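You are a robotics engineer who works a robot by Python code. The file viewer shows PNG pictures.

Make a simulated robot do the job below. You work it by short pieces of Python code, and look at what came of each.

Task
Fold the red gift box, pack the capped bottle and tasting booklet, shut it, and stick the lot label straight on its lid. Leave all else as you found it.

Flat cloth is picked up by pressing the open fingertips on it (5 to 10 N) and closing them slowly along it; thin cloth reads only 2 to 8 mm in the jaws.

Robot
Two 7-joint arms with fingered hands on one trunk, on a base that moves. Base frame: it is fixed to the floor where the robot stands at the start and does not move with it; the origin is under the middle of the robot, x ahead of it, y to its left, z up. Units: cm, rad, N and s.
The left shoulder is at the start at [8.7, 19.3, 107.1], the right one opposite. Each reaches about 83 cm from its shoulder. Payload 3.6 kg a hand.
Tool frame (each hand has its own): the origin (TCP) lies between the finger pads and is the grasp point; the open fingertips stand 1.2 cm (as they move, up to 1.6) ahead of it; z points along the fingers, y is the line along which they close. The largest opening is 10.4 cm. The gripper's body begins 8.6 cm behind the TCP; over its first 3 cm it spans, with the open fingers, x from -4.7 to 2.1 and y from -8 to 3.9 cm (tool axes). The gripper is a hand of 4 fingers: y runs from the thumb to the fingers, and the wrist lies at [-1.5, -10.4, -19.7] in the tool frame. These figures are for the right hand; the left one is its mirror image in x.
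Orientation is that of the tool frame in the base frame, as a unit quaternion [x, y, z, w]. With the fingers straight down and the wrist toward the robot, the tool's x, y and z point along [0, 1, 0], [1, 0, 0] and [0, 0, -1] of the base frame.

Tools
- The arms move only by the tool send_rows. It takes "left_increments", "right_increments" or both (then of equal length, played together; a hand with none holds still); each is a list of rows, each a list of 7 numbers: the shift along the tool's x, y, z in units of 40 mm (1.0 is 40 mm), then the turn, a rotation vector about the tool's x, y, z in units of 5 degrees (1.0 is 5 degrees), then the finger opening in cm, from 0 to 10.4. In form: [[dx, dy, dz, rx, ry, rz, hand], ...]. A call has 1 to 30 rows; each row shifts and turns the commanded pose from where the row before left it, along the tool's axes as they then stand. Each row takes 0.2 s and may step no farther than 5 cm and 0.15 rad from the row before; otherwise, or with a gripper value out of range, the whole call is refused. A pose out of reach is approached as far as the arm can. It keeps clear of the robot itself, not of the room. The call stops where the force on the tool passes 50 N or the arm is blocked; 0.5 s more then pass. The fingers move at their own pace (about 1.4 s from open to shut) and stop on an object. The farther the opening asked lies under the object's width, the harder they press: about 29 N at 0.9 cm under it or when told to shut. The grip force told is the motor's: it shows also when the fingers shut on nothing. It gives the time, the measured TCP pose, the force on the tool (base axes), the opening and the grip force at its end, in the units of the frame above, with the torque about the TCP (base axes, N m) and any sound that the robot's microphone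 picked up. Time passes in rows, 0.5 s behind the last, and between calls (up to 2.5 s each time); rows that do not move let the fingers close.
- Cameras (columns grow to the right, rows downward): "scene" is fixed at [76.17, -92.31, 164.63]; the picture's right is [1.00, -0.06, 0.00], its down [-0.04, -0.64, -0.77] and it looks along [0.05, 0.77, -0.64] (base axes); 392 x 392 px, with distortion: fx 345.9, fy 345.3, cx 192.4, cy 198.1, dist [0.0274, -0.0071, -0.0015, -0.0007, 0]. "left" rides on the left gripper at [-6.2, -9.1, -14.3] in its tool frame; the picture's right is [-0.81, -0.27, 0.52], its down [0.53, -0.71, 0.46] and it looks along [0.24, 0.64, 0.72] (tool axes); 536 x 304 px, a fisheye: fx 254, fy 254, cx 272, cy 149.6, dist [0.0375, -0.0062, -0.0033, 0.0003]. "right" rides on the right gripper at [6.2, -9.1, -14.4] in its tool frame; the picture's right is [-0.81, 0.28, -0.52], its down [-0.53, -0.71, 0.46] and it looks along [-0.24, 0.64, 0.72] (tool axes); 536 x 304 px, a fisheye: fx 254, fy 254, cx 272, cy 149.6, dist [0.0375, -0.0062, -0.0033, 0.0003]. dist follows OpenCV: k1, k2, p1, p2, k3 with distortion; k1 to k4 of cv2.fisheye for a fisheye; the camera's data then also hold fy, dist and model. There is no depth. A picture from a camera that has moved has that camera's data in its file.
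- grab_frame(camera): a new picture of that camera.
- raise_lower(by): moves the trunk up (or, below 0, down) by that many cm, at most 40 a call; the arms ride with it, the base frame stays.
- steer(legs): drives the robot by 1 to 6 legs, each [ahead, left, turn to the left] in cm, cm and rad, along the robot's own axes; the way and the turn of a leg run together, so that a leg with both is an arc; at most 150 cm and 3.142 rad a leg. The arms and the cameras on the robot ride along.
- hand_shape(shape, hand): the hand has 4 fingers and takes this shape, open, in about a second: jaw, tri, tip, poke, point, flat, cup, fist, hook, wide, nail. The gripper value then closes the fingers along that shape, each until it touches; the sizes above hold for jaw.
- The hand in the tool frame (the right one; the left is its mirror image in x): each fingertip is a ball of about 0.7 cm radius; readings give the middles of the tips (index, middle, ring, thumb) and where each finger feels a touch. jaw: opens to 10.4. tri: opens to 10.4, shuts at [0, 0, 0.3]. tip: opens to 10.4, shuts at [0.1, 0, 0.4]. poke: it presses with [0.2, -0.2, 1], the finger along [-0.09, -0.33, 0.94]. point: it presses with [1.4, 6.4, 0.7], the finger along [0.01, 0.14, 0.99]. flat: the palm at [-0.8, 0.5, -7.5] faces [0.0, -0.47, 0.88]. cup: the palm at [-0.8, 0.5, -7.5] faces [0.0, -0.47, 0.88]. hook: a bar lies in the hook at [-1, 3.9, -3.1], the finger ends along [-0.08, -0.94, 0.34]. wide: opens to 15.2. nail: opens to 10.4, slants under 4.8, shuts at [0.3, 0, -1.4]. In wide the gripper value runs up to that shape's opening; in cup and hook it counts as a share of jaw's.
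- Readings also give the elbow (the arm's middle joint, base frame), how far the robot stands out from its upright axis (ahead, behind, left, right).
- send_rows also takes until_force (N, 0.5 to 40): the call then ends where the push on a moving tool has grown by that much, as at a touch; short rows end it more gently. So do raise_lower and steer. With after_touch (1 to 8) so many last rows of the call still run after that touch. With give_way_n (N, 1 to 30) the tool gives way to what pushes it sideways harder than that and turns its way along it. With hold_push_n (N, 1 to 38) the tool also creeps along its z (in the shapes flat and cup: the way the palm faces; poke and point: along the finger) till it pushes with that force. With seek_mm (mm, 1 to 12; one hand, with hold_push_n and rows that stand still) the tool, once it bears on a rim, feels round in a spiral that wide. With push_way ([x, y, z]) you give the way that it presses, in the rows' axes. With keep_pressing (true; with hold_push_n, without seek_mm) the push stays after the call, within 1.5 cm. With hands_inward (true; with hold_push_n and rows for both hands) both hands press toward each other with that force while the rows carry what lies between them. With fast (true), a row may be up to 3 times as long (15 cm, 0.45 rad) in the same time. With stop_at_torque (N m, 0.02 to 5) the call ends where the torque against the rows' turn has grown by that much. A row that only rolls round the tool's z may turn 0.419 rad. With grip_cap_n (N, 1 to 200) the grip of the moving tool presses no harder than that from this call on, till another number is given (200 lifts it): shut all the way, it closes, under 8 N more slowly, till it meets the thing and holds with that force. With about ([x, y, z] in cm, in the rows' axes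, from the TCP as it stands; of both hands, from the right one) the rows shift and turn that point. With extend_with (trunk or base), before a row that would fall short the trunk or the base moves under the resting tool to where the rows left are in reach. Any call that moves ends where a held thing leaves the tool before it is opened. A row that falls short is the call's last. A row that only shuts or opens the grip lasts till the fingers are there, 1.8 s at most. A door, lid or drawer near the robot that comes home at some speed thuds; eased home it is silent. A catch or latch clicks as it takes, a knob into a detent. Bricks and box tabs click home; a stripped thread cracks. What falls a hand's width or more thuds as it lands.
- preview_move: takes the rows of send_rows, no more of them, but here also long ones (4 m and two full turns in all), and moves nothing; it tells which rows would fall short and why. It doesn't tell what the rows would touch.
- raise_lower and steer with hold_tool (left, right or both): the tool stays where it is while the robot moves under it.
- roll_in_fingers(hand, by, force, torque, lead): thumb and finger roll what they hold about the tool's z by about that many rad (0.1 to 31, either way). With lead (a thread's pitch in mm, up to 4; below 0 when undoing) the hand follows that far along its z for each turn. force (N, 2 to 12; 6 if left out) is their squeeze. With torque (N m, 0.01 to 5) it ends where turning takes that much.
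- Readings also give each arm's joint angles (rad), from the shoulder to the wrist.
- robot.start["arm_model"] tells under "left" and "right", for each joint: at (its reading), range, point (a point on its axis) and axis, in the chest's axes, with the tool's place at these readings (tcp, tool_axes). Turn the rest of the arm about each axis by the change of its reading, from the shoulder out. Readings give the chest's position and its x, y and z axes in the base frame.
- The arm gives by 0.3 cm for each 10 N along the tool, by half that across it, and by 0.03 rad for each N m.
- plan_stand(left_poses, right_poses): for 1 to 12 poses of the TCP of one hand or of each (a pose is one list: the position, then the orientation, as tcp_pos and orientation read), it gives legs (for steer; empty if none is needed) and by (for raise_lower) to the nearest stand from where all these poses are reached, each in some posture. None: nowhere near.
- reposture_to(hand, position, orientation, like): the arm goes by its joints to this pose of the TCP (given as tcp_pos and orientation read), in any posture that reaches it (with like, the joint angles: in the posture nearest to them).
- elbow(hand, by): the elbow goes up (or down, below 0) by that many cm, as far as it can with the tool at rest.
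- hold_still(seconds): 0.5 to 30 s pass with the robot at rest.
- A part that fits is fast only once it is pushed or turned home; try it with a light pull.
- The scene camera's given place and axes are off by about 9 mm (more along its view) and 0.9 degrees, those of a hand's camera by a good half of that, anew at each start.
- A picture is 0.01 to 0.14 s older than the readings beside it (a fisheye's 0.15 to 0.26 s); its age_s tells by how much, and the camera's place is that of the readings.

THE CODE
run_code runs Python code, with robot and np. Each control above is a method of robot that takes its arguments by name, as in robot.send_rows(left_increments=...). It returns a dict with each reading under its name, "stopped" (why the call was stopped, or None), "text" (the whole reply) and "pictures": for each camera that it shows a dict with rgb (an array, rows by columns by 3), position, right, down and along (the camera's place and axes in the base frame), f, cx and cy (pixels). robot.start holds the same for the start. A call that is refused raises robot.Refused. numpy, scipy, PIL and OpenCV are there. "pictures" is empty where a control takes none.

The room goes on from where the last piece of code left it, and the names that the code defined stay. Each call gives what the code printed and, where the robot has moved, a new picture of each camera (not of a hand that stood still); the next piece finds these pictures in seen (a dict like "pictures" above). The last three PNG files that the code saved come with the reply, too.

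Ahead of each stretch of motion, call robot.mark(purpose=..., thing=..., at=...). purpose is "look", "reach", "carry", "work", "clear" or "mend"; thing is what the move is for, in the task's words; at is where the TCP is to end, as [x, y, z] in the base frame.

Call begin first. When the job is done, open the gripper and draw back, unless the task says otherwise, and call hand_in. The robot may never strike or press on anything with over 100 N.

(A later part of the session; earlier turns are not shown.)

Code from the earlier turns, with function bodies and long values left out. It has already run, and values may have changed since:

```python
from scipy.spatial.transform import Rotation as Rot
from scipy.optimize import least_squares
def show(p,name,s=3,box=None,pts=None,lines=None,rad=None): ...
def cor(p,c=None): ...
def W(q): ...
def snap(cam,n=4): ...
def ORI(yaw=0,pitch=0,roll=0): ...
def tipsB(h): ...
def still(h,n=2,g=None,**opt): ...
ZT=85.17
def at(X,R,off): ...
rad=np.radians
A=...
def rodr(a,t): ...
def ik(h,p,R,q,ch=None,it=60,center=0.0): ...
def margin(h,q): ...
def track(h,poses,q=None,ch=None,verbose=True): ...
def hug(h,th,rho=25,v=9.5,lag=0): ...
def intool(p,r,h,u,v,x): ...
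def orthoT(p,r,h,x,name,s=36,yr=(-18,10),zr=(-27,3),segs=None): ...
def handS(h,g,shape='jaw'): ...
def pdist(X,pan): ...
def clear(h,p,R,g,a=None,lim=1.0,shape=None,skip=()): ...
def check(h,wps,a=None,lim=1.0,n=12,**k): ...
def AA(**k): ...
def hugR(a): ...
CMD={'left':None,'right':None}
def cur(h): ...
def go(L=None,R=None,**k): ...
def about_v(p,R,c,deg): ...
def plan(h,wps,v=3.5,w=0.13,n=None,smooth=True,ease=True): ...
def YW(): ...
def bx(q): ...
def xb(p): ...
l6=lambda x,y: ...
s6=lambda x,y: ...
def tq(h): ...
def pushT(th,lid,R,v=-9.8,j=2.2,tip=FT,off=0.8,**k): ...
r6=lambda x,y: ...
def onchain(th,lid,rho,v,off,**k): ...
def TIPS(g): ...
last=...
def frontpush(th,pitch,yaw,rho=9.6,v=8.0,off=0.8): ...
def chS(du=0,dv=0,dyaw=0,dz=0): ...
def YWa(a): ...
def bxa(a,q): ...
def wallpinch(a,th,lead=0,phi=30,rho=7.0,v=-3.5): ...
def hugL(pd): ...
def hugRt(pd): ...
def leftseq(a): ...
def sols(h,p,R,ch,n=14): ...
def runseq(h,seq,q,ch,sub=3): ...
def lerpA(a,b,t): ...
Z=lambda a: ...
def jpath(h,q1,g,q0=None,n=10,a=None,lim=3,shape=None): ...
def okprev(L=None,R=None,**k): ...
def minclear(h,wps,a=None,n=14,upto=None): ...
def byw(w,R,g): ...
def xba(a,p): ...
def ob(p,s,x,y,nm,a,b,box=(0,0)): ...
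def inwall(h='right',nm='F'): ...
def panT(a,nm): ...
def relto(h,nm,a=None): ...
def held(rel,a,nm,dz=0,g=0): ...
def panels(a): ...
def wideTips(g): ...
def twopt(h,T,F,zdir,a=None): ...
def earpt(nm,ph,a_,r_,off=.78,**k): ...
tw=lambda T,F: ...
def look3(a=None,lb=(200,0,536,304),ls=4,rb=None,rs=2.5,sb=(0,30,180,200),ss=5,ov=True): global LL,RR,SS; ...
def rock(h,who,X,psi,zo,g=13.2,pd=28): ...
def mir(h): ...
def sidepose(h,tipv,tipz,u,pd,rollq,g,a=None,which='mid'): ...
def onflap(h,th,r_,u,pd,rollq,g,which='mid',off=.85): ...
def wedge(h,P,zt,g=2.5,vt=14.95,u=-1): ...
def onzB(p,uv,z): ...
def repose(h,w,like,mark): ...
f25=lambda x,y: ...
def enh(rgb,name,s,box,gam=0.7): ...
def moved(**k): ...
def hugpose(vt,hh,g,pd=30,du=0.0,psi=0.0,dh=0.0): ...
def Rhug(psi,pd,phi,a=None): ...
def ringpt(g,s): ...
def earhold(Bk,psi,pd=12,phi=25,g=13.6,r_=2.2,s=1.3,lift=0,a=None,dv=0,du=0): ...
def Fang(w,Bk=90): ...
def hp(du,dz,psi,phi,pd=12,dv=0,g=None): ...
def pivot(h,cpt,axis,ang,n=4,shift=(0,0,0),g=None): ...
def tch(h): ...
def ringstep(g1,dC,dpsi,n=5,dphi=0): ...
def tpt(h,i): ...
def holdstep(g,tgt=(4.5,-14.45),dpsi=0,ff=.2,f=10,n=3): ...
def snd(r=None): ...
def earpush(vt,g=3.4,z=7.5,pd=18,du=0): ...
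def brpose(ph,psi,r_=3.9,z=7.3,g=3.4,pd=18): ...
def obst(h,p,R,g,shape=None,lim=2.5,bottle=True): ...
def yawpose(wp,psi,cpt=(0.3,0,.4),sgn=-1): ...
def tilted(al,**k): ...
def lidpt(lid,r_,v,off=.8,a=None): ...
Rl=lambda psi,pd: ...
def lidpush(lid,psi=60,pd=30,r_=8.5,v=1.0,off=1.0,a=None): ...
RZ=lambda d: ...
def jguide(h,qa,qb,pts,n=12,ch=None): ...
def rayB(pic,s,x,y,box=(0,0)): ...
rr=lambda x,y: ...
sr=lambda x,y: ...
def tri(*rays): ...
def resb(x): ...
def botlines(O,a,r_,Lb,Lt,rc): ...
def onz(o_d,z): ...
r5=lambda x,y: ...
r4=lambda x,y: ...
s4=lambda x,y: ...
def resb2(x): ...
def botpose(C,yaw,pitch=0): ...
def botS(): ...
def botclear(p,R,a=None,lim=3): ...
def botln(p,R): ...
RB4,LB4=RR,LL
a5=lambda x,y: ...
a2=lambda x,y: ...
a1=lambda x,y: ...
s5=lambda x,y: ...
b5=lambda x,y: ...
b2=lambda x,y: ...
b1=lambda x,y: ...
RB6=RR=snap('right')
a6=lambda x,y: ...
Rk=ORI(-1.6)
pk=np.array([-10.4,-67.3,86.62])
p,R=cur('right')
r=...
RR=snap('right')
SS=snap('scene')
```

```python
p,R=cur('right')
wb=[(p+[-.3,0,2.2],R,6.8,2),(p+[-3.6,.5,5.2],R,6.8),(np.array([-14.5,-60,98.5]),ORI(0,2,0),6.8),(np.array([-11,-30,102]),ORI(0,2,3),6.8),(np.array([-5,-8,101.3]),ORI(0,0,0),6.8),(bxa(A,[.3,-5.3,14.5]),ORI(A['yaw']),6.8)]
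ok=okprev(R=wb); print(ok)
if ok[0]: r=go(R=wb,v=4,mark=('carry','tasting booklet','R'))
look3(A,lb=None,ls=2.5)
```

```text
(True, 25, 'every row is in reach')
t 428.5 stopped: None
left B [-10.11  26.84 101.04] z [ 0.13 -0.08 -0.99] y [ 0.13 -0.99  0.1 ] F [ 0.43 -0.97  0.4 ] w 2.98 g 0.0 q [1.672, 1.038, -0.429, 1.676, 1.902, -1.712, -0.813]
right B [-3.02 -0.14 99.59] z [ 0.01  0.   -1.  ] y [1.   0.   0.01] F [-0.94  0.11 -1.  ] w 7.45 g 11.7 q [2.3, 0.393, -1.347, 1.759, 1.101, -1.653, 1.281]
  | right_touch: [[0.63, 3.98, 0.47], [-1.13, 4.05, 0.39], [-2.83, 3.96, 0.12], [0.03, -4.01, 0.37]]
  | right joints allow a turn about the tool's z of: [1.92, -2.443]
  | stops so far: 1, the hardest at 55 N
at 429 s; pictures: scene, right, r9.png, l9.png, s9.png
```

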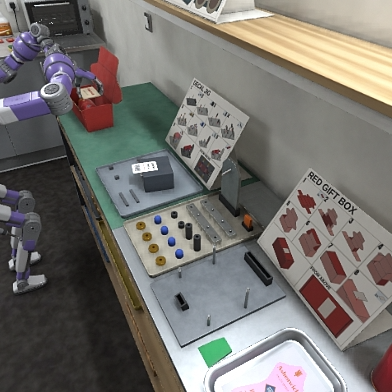

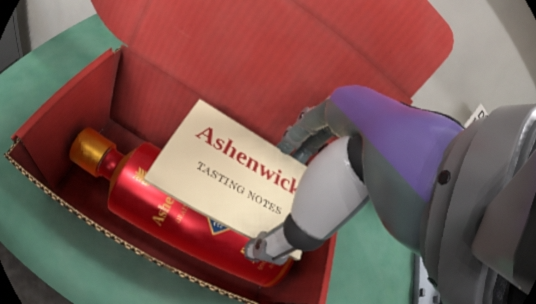

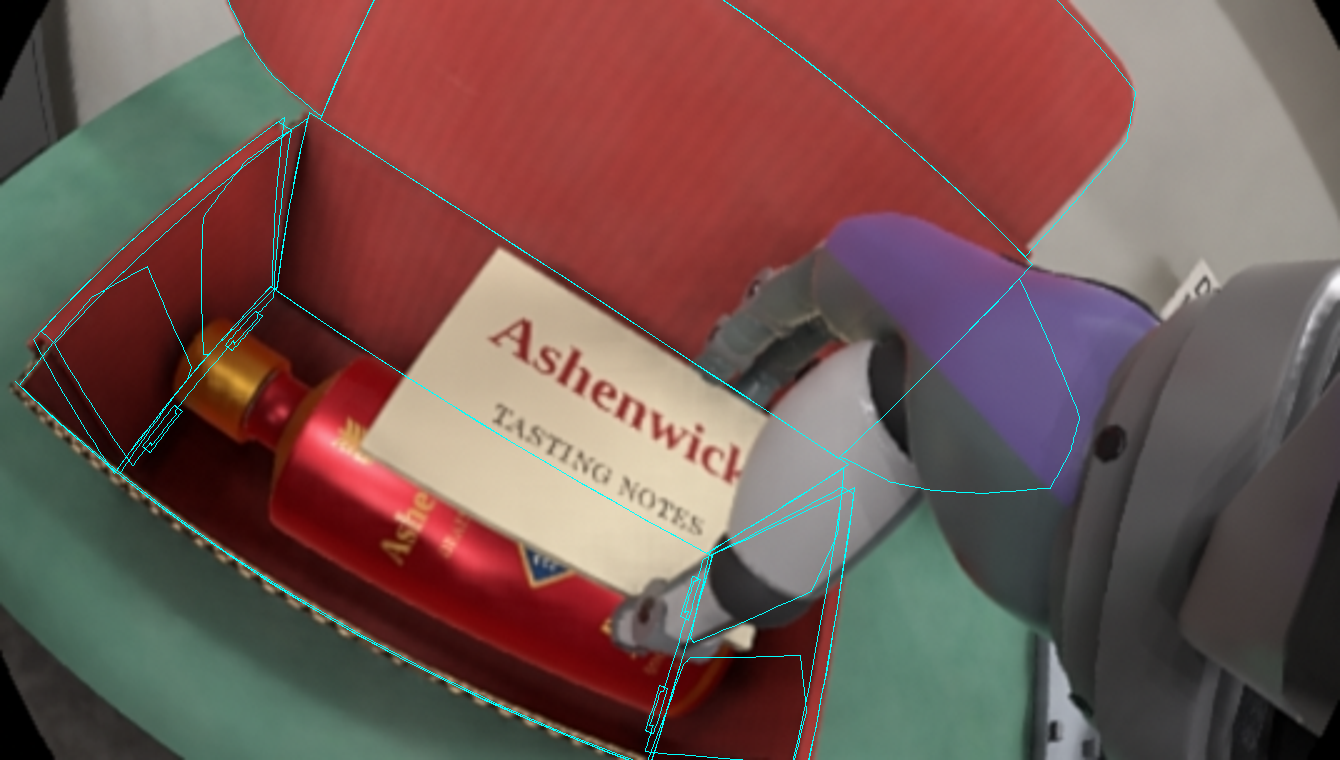

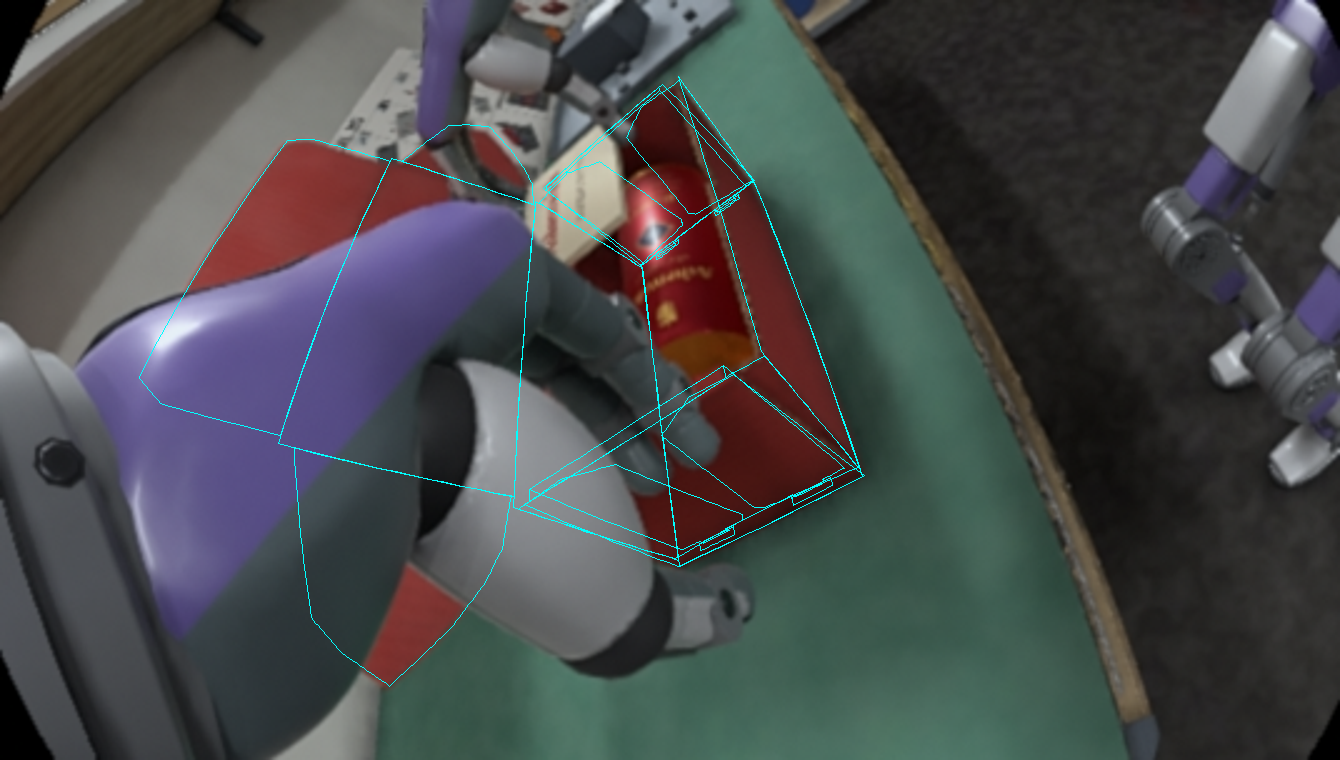

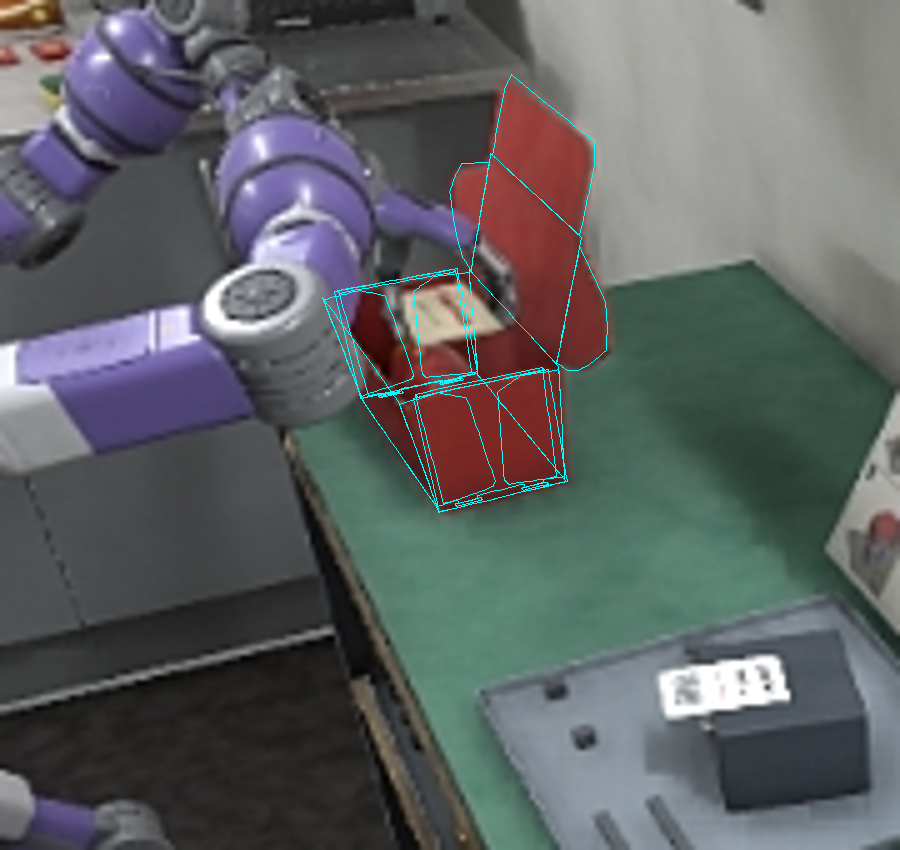

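```python
c1=lambda x,y: rayB(RR,2.5,x,y); c2=lambda x,y: rayB(RB4,2.5,x,y)
sil=[c1(*q) for q in[(280,532),(400,600),(520,658),(660,712)]]+[c2(*q) for q in[(500,440),(600,475),(700,513),(435,603),(560,651),(700,692),(820,726)]]
sho=[c1(*q) for q in[(270,510),(290,445),(345,365)]]+[c2(*q) for q in[(420,570),(435,505),(470,447)]]
bas=[c1(*q) for q in[(690,712),(720,680)]]+[c2(*q) for q in[(887,620),(880,680),(850,725)]]
cape=[c1(*q) for q in[(178,385),(195,340),(220,321)]]+[c2(*q) for q in[(325,480),(335,448),(358,431)]]
caps=[c1(*q) for q in[(190,408),(230,437),(250,328),(280,343)]]+[c2(*q) for q in[(345,515),(385,530),(380,437),(410,448)]]
f=lambda x: resb2([x[0],x[1],ZT+3.97,x[2],3.97,18.72,x[3],1.9,0])
s=least_squares(f,[-3.3,-7.3,1.57,24.8],x_scale=[1,1,.05,1],loss='soft_l1',f_scale=.1); print(s.x,np.round(s.fun,2))
O=np.array([s.x[0],s.x[1],ZT+3.97]); a_=np.array([np.cos(s.x[2]),np.sin(s.x[2]),0]); print('base',xba(A,O),'cap',xba(A,O+a_*s.x[3]))
# booklet corners in the hand
p,R=cur('right')
for q in((499,248),(362,447),(755,650)):
    o,d=c1(*q); X=o+d*((p[2]-.1)-o[2])/d[2]; print(R.inv().apply(X-p))
```

```text
[-3.41 -7.29  1.59 24.95] [ 0.2   0.16  0.11 -0.08  0.02  0.09 -0.06  0.07 -0.02 -0.25 -0.18  0.09  0.14  0.3   0.47  0.16  0.01  0.14  0.21  0.06  0.19  0.2   0.02  0.03
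  0.01  0.09  0.    0.03  0.34  0.26  0.09  0.03  0.03  0.02  0.08  0.03]
base [ -0.21 -12.44   3.97] cap [-0.7  12.5   3.97]
[8.77 3.82 0.16]
[ 8.59 -4.22  0.11]
[-3.6  -3.98  0.06]
at 429 s; pictures: none, as the robot has not moved
```

```python
Rk=ORI(A['yaw']+1)
r=go(R=[(bxa(A,[.45,-5.55,10]),Rk,6.8),(bxa(A,[.45,-5.55,8.3]),Rk,6.8,4)],v=2.5,mark=('carry','tasting booklet','R'),until_force=3)
print(xba(A,cur('right')[0]),tch('right'))
RR=snap('right'); show(cor(RR),'r9.png',s=2.5)
```

```text
t 431.8 stopped: stopped in row 8 (right hand): the force on the tool changed by as much as was asked; the commanded pose now lies on the row's line, as far along as the tool got
left B [-10.12  26.87 101.03] z [ 0.13 -0.08 -0.99] y [ 0.13 -0.99  0.1 ] F [-0.54  0.03  0.8 ] w 2.98 g 0.1 q [1.669, 1.04, -0.429, 1.677, 1.901, -1.71, -0.815]
right B [-2.75 -0.4  93.91] z [ 0. -0. -1.] y [1.   0.02 0.  ] F [ 0.09 -0.04  0.9 ] w 7.45 g 11.9 q [2.206, 0.422, -1.417, 1.806, 1.011, -1.574, 1.309]
  | right_touch: [[0.57, 3.95, 0.31], [-1.1, 4.05, 0.41], [-2.7, 3.96, -0.04], [0.05, -4.03, 0.35]]
  | right joints allow a turn about the tool's z of: [1.92, -2.443]
  | stops so far: 1, the hardest at 55 N
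  | stopped in row 8 (right hand): the force on the tool changed by as much as was asked; the commanded pose now lies on the row's line, as far along as the tool got
right touch [ 4.41 -4.91  8.44]
right touch [ 4.54 -6.58  8.34]
right touch [ 4.48 -8.18  8.8 ]
right touch [-3.56 -5.57  8.38]
[[4.84, -4.86, 8.34], [5.0, -6.54, 8.32], [5.0, -8.32, 8.76], [-4.06, -5.55, 8.43]]
[ 0.47 -5.55  8.74] None
at 432 s; pictures: scene, right, r9.png
```

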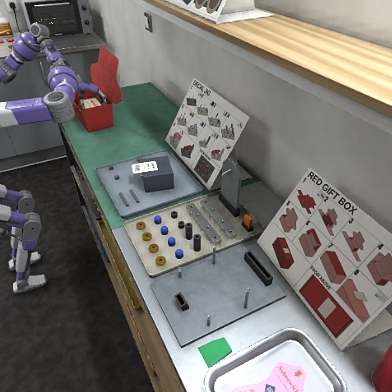

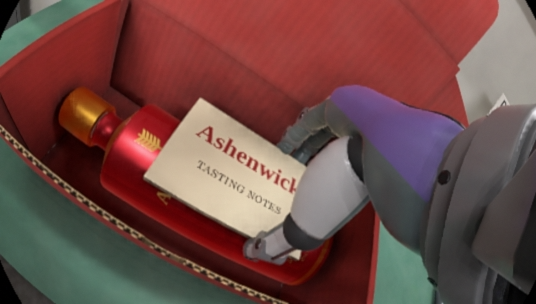

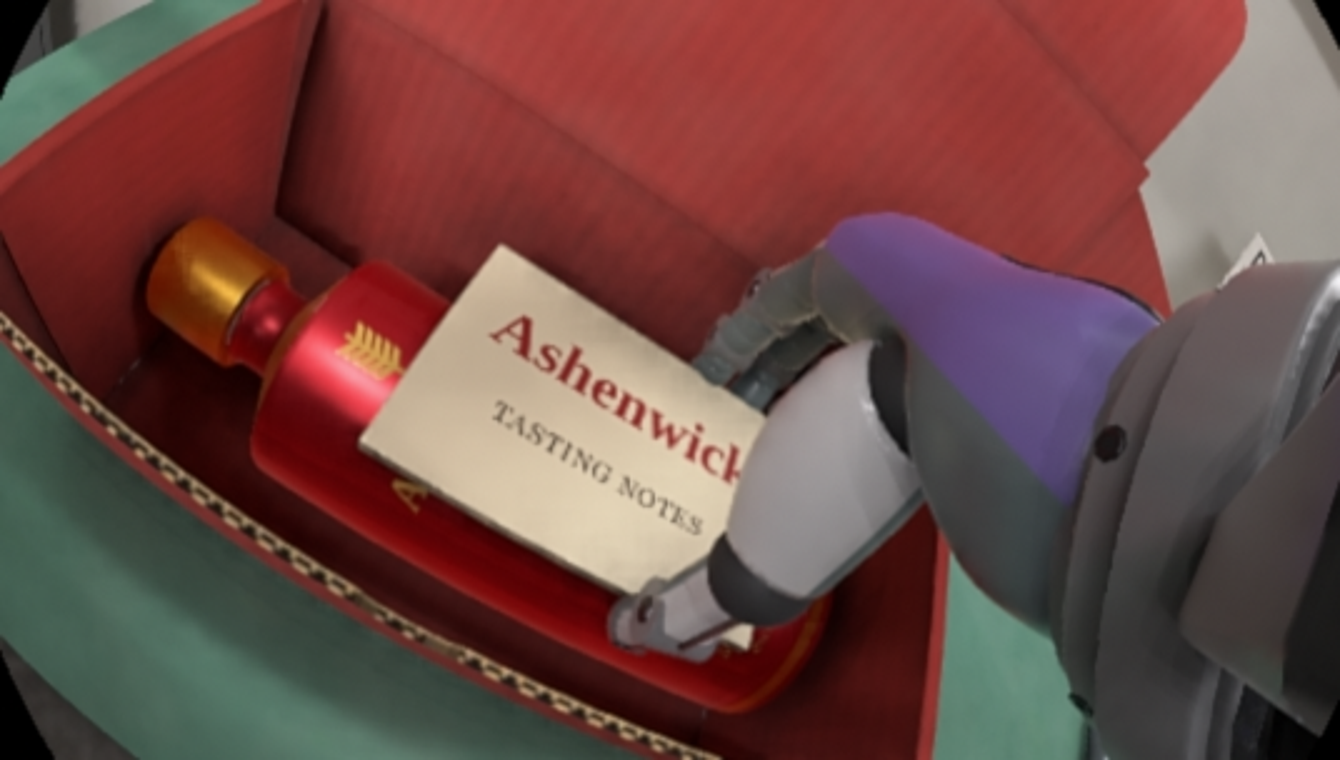

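```python
def chain(phi,f,r_,v=0,n=0,a=None):
    "point on the tuck (r_ from its hinge, n off its outer face); phi: lid angle from upright, forward positive"
    a=a or A; t=rad(a['Bk']); H=np.array([6.2+11.35*np.cos(t),v,11.35*np.sin(t)]); d=lambda x:np.array([-np.sin(rad(x)),0,np.cos(rad(x))]); nn=lambda x:np.array([np.cos(rad(x)),0,np.sin(rad(x))])
    return bxa(a,H+11.9*d(phi)+r_*d(phi+f)+n*nn(phi+f))
phi0=A['lid']-(90-A['Bk']); print(phi0)
def tuckpose(phi,f,pitch,r_=6.0,g=0,v=-1,yaw=0): R=ORI(A['yaw']+yaw,pitch); return (at(chain(phi,f,r_,v),R,[0,0,.35]),R,g)
p,R=cur('right')
up=[(p+[0,0,1.5],R,9.3),(p+[-.2,.3,5],R,9.0),(bxa(A,[3.5,-3,23]),ORI(0,12),5.5),(bxa(A,[8.5,-1.5,31]),ORI(0,15),4),tuckpose(phi0,0,15,10,4)]
dn=[tuckpose(phi0,0,13,6,3.5)]
arc=[tuckpose(-18,20,25),tuckpose(-15,45,48),tuckpose(-14,70,72),tuckpose(-13,98,98)]
q=last['right_joint angles']; P_,R_s,G_=plan('right',up+dn,n=16,ease=False)
for i in range(len(P_)):
    q,e=ik('right',P_[i],R_s[i],q,center=.1,it=25); print(P_[i],'%.1f %.2f'%(e,margin('right',q)),q.round(1),clear('right',P_[i],R_s[i],G_[i],A,lim=1.2))
for w in arc:
    q,e=ik('right',w[0],w[1],q,center=.1,it=40); print(w[0],'%.1f %.2f'%(e,margin('right',q)),q.round(1),clear('right',*w,A,lim=2,skip=('tuck',)))
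print(okprev(R=up+dn+arc))
```

```text
-20.673973254194888
[-2.75 -0.4  93.91] 0.0 0.45 [ 2.2  0.4 -1.4  1.8  1.  -1.6  1.3] {}
[-2.75 -0.4  94.27] 0.0 0.46 [ 2.3  0.4 -1.5  1.8  1.1 -1.5  1.3] {'B:middletip': 1.0, 'B:ringtip': 1.1, 'lid:middletip': 1.0}
[-2.75 -0.4  95.16] 0.0 0.46 [ 2.3  0.4 -1.5  1.8  1.1 -1.5  1.3] {'B:ringtip': 0.6, 'B:middletip': 0.7, 'B:indextip': 0.8, 'lid:middletip': 0.7, 'lid:ringtip': 1.0}
[-2.86 -0.28 97.09] 0.0 0.44 [ 2.3  0.4 -1.5  1.8  1.1 -1.6  1.3] {'B:ringtip': 1.0, 'B:middletip': 1.0, 'B:indextip': 1.1, 'lid:ringtip': 1.0, 'lid:middletip': 1.0, 'lid:indextip': 1.1}
[-2.91  0.01 99.7 ] 0.0 0.42 [ 2.4  0.4 -1.4  1.8  1.2 -1.6  1.3] {}
[ -2.43   0.5  102.02] 0.0 0.41 [ 2.4  0.4 -1.4  1.7  1.1 -1.6  1.3] {}
[ -1.57   1.13 104.29] 0.0 0.41 [ 2.4  0.4 -1.4  1.7  1.1 -1.6  1.3] {}
[ -0.52   1.76 106.51] 0.0 0.41 [ 2.5  0.3 -1.4  1.7  1.1 -1.6  1.3] {}
[  0.5    2.27 108.7 ] 0.0 0.40 [ 2.5  0.3 -1.4  1.6  1.1 -1.6  1.2] {}
[  1.56   2.72 111.14] 0.0 0.40 [ 2.5  0.3 -1.3  1.5  1.1 -1.6  1.2] {}
[  2.78   3.14 113.57] 0.0 0.40 [ 2.5  0.2 -1.3  1.4  1.  -1.6  1.1] {}
[  4.2    3.5  115.46] 0.0 0.42 [ 2.5  0.2 -1.3  1.3  1.  -1.6  1. ] {}
[  5.99   3.78 116.39] 0.0 0.43 [ 2.5  0.1 -1.3  1.2  1.  -1.6  1. ] {}
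[  9.06   4.03 116.94] 0.0 0.42 [ 2.5  0.  -1.2  0.9  1.  -1.5  0.8] {}
[ 11.55   4.2  117.26] 0.0 0.33 [ 2.5 -0.1 -1.2  0.7  0.9 -1.4  0.7] {}
[ 11.65   4.21 116.54] 0.0 0.32 [ 2.5 -0.1 -1.2  0.7  0.9 -1.4  0.7] {}
[ 10.41   4.21 113.54] 0.0 0.40 [ 2.5  0.  -1.2  0.9  0.9 -1.5  0.8] {'tuck:ringtip': 0.8, 'tuck:indextip': 0.8, 'tuck:middletip': 1.0}
[  7.49   4.2  114.09] 0.0 0.48 [ 2.4  0.2 -1.2  1.4  0.7 -1.5  1.1] {}
[  3.99   4.18 113.38] 0.0 0.41 [ 2.3  0.3 -1.3  1.8  0.3 -1.6  1.3] {}
[  1.74   4.17 111.47] 0.0 0.44 [ 1.9  0.3 -1.3  2.  -0.5 -1.6  1.3] {}
[  0.52   4.17 108.52] 0.0 0.66 [ 1.6  0.3 -1.4  1.8 -1.3 -1.4  1.6] {'F:flange': 0.4, 'F:camera': 0.4}
(True, 25, 'every row is in reach')
at 432 s; pictures: scene
```

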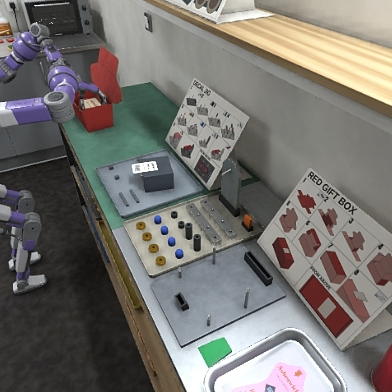

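```python
def tuckpose(phi,f,pitch,r_=6.2,g=0,v=-1,lean=12): R=ORI(A['yaw'],pitch)*Rot.from_euler('y',lean,degrees=True); return (at(chain(phi,f,r_,v),R,[0,0,.35]),R,g)
print(tuckpose(phi0,0,0)[1].as_matrix()[:,2])
p,R=cur('right')
robot.mark(purpose='clear',thing='tasting booklet',at=[round(float(x),1) for x in W(p+[0,0,5])])
r=still('right',1,g=9.2); CMD['right']=None; print(tch('right'))
if r['stopped']: r=still('right',1,g=9.2)
p,R=cur('right')
hv=tuckpose(phi0,0,15,10.3,4)
up=[(p+[-.2,0,1.5],R,9.2,1.3),(p+[-.5,.3,5],R,8.8),(bxa(A,[3.5,-3,23]),ORI(0,12),5.5),(bxa(A,[8.5,-1.5,31.3]),hv[1],4),hv]
ok=okprev(R=up); print(ok)
if ok[0] and last['right_grasp_force']<3: r=go(R=up,v=3.5,mark=('reach','tuck of the lid','R'))
look3(A,lb=None,ls=2.5)
```

```text
[-0.    0.21 -0.98]
t 433.3 stopped: None
left B [-10.12  26.87 101.04] z [ 0.13 -0.08 -0.99] y [ 0.13 -0.99  0.1 ] F [0.07 0.63 0.6 ] w 2.98 g 0.1 q [1.669, 1.04, -0.429, 1.677, 1.901, -1.71, -0.815]
right B [-2.87 -0.36 93.68] z [ 0. -0. -1.] y [1.   0.02 0.  ] F [-0.69 -1.    0.2 ] w 9.13 g 0.0 q [2.204, 0.422, -1.417, 1.808, 1.011, -1.574, 1.311]
  | left_mean force: [0.11, -0.02, 0.0]
  | right_mean force: [-0.11, -0.11, 0.49]
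  | right_touch: [-, [-1.14, 6.88, -1.16], -, -]
  | right joints allow a turn about the tool's z of: [1.92, -2.443]
  | stops so far: 1, the hardest at 55 N
right touch [ 7.25 -6.53  9.69]
[[5.69, -4.81, 8.16], [5.73, -6.54, 8.15], [5.7, -8.04, 8.51], [-5.08, -5.6, 8.26]]
None
(True, 12, 'every row is in reach')
t 436.6 stopped: None
left B [-10.12  26.86 101.04] z [ 0.13 -0.08 -0.99] y [ 0.13 -0.99  0.1 ] F [0.88 0.69 0.  ] w 2.98 g 0.2 q [1.667, 1.04, -0.429, 1.677, 1.901, -1.709, -0.817]
right B [ 11.89   4.17 117.53] z [ 0.25  0.21 -0.95] y [0.97 0.01 0.25] F [-0.17 -0.36 -0.2 ] w 3.98 g 0.0 q [2.506, 0.042, -1.168, 0.819, 1.052, -1.312, 0.794]
  | right joints allow a turn about the tool's z of: [0.524, -0.873]
  | stops so far: 1, the hardest at 55 N
at 437 s; pictures: scene, right, r9.png, l9.png, s9.png
```

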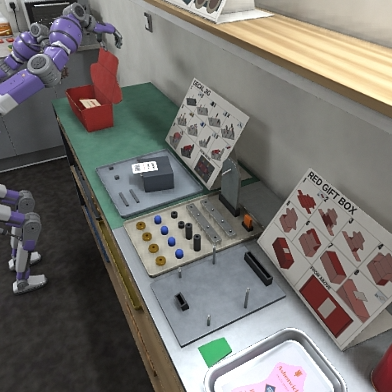

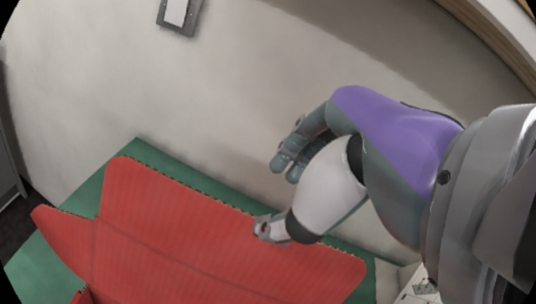

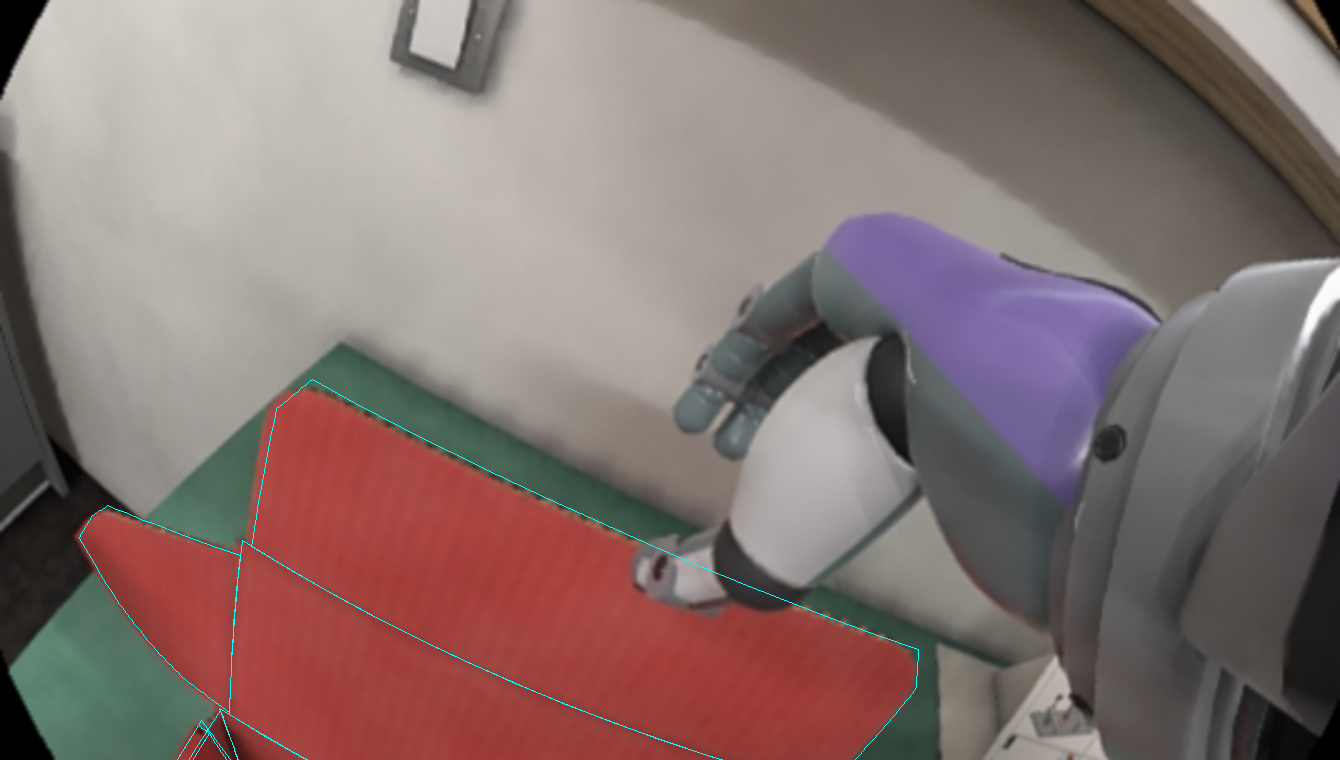

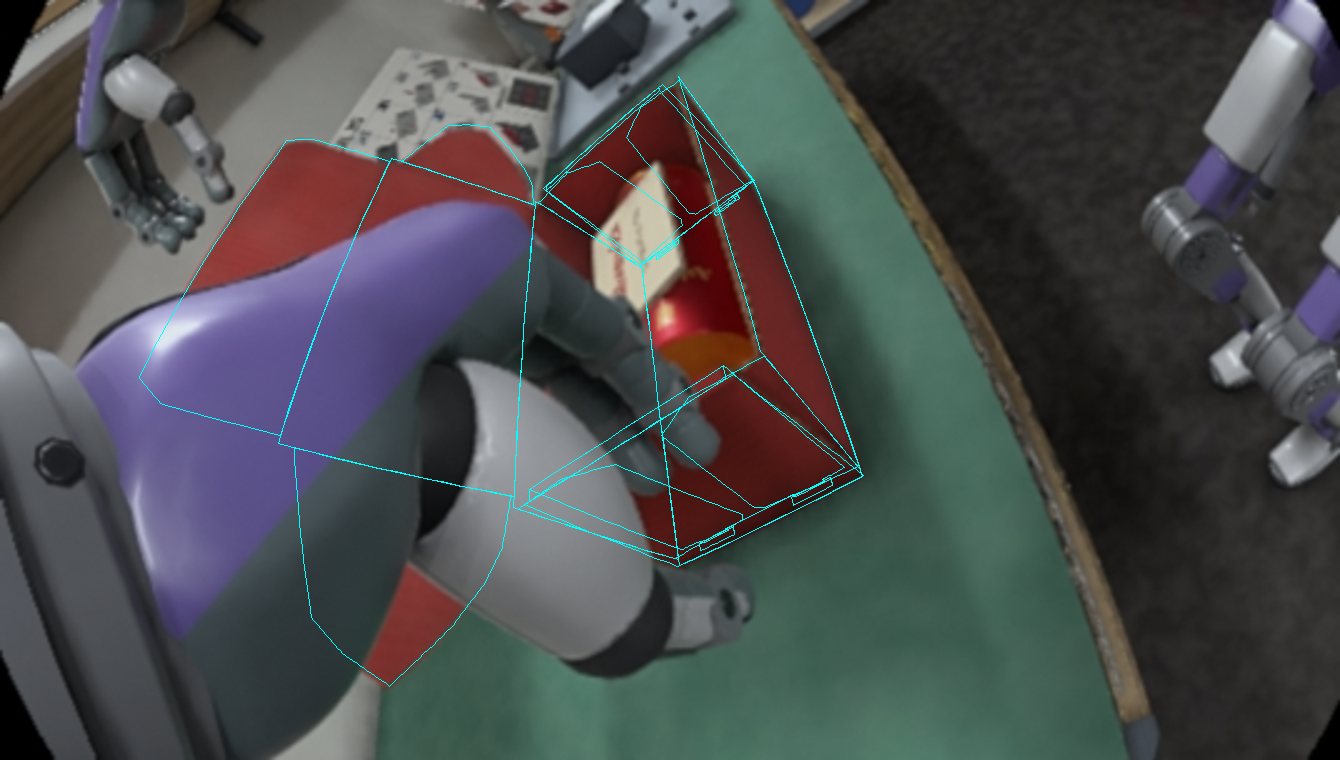

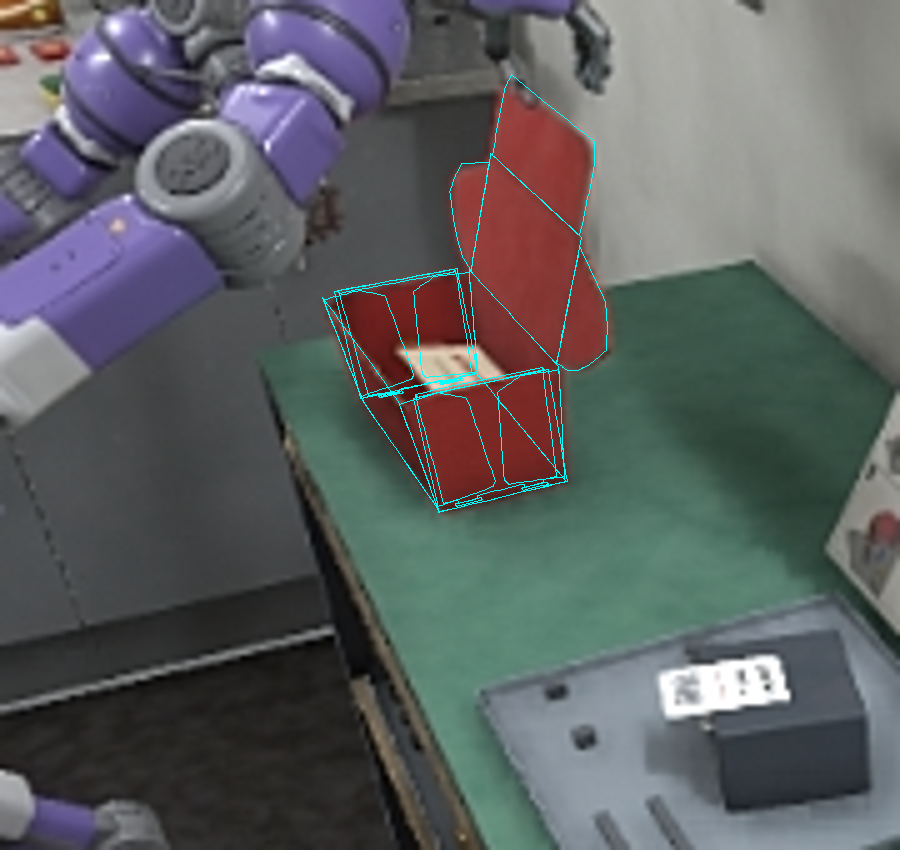

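```python
arc=[tuckpose(-18,20,22),tuckpose(-16,45,42),tuckpose(-15,70,62),tuckpose(-14,98,82)]
w=tuckpose(phi0+.5,1,10,5.9,3.4); w2=tuckpose(phi0+1,4,10,5.9,0)
print(okprev(R=[w,w2]+arc)); 
for x in arc: print(clear('right',*x,A,lim=2.5,skip=('tuck',)))
r=go(R=[w,(*w2,3)],v=2.5,tail=2,mark=('reach','tuck of the lid','R'),grip_cap_n=18); print(tch('right'))
look3(A,lb=None,ls=2.5)
```

```text
(True, 15, 'every row is in reach')
{}
{}
{}
{}
t 439.3 stopped: None
left B [-10.11  26.86 101.03] z [ 0.13 -0.08 -0.99] y [ 0.13 -0.99  0.1 ] F [0.08 0.18 0.2 ] w 2.98 g 0.1 q [1.667, 1.04, -0.429, 1.677, 1.901, -1.709, -0.817]
right B [  9.84   4.09 113.76] z [ 0.17  0.2  -0.96] y [0.98 0.   0.18] F [-1.    0.69  0.2 ] w 0.44 g 18.0 q [2.454, 0.119, -1.208, 1.005, 1.087, -1.375, 0.906]
  | left_mean force: [-0.17, 0.08, -0.02]
  | right_mean force: [-0.39, -0.45, -0.3]
  | right_touch: [[0.48, 0.18, 0.03], [-0.91, 0.15, 0.04], [-2.84, 0.1, -0.11], [0.02, -0.28, 0.41]]
  | right joints allow a turn about the tool's z of: [0.698, -1.047]
  | stops so far: 1, the hardest at 55 N
right touch [13.25 -0.64 28.69]
right touch [13.28 -2.   28.4 ]
right touch [13.27 -3.92 28.15]
right touch [12.88 -1.01 28.15]
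[[13.7, -0.54, 28.5], [13.83, -2.04, 28.19], [13.65, -3.76, 27.99], [12.43, -1.03, 28.4]]
None
at 439 s; pictures: scene, right, r9.png, l9.png, s9.png
```

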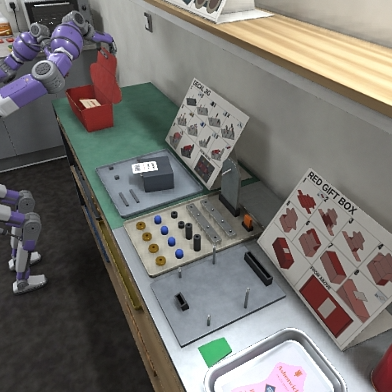

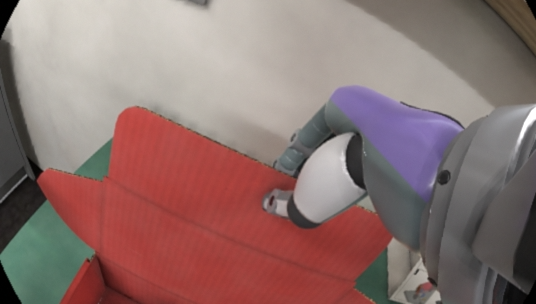

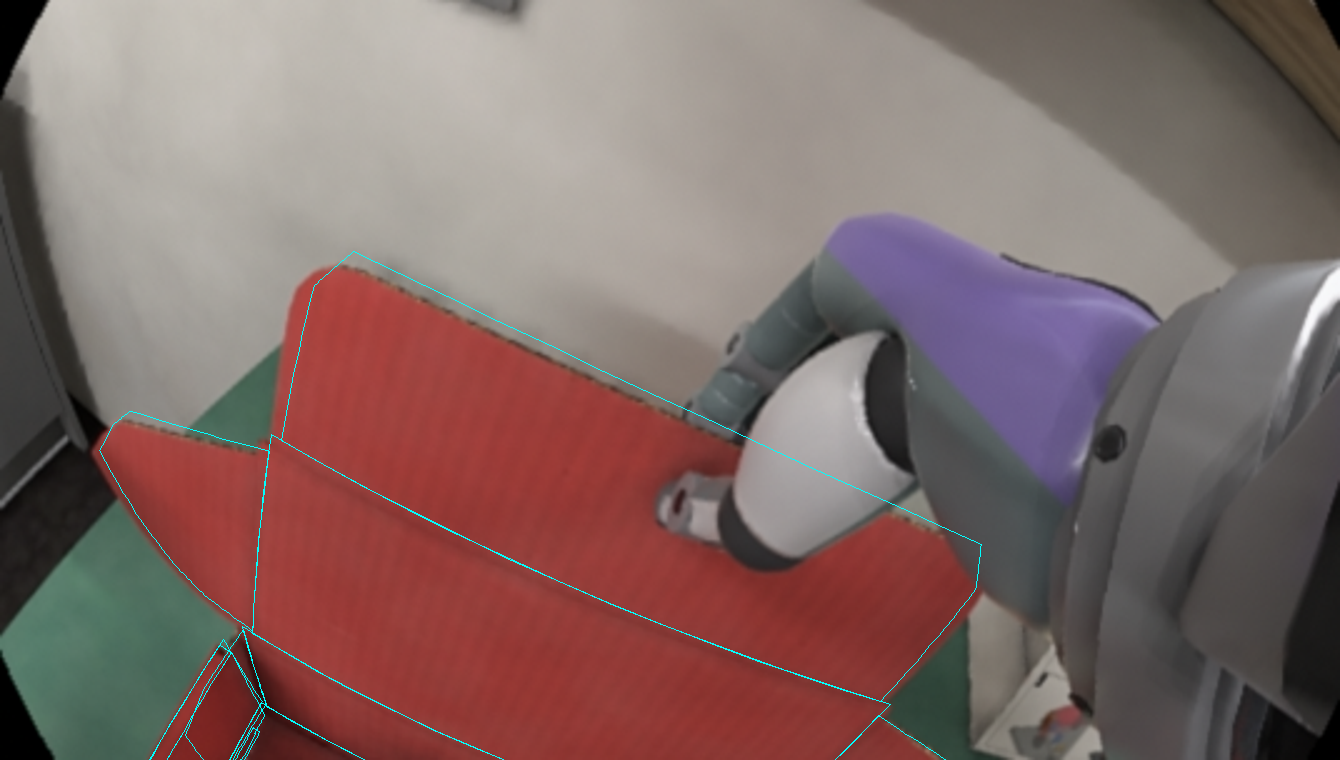

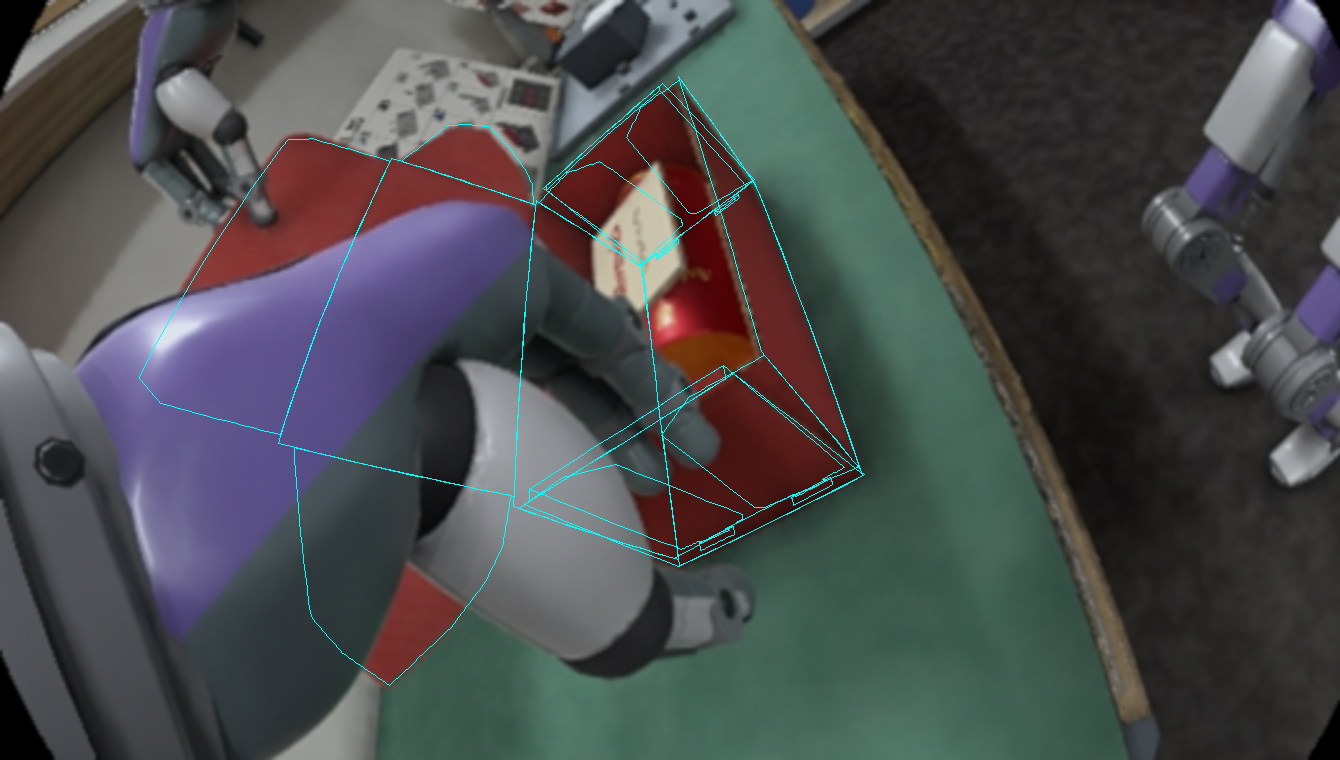

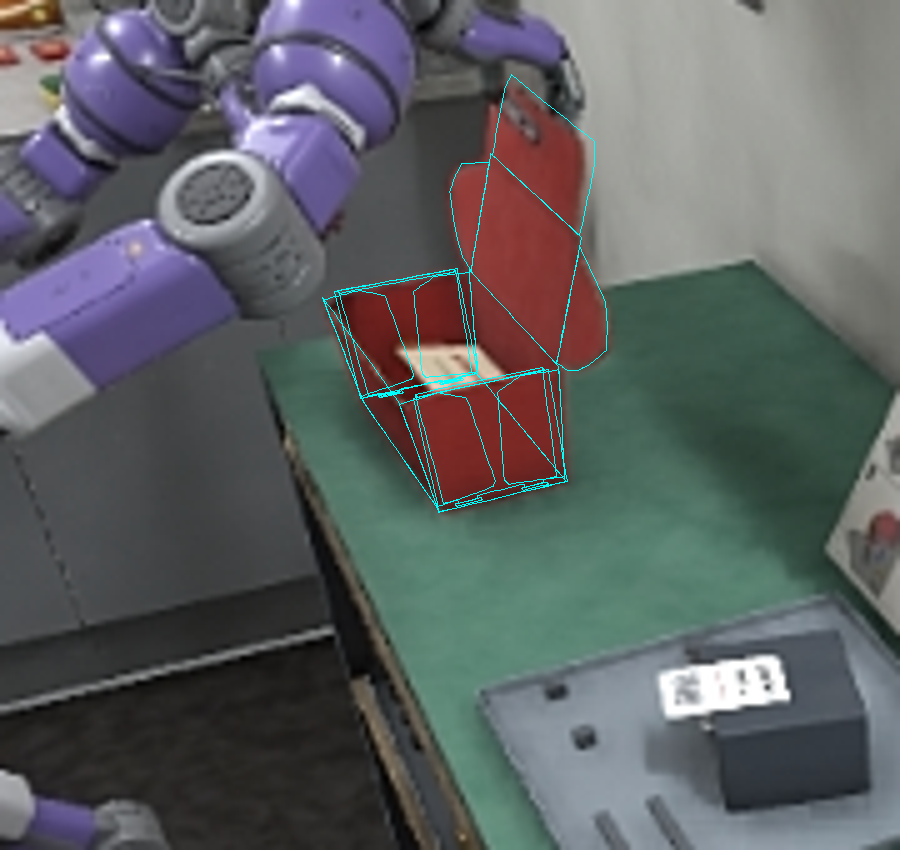

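```python
arc=[tuckpose(-18,20,24,6.0),tuckpose(-16,45,44,6.0),tuckpose(-15,70,63,6.0),tuckpose(-14,98,82,6.0)]
r=go(R=arc,v=2,w=.11,tail=2,mark=('work','fold the tuck of the lid','R'),until_force=12); print(tch('right'))
look3(AA(lid=-14+6.1,tuck=98),lb=None,ls=2.5)
```

```text
t 442.2 stopped: stopped in row 7 (right hand): the force on the tool changed by as much as was asked; the commanded pose now lies on the row's line, as far along as the tool got
left B [-10.15  26.85 101.06] z [ 0.14 -0.08 -0.99] y [ 0.13 -0.99  0.1 ] F [-0.04 -0.09  0.  ] w 2.98 g 0.0 q [1.67, 1.04, -0.429, 1.677, 1.901, -1.71, -0.815]
right B [  4.72   4.01 114.31] z [ 0.62  0.22 -0.75] y [0.77 0.01 0.64] F [-0.53 -2.07  2.8 ] w 0.52 g 17.9 q [2.361, 0.393, -1.314, 1.778, 0.56, -1.335, 1.389]
  | right_touch: [[0.6, 1.27, -1.25], [-0.99, 0.11, -0.01], [-2.8, 0.12, -0.24], [0.0, -0.31, 0.47]]
  | right joints allow a turn about the tool's z of: [2.094, -2.618]
  | stops so far: 1, the hardest at 55 N
  | stopped in row 7 (right hand): the force on the tool changed by as much as was asked; the commanded pose now lies on the row's line, as far along as the tool got
right touch [ 8.08 -0.86 30.99]
right touch [ 8.18 -2.14 29.05]
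right touch [ 8.3  -3.96 28.93]
right touch [ 8.01 -1.07 28.59]
[[8.76, -0.6, 29.44], [8.82, -2.09, 29.14], [8.78, -3.81, 28.86], [7.48, -1.09, 28.65]]
None
at 442 s; pictures: scene, right, r9.png, l9.png, s9.png
```

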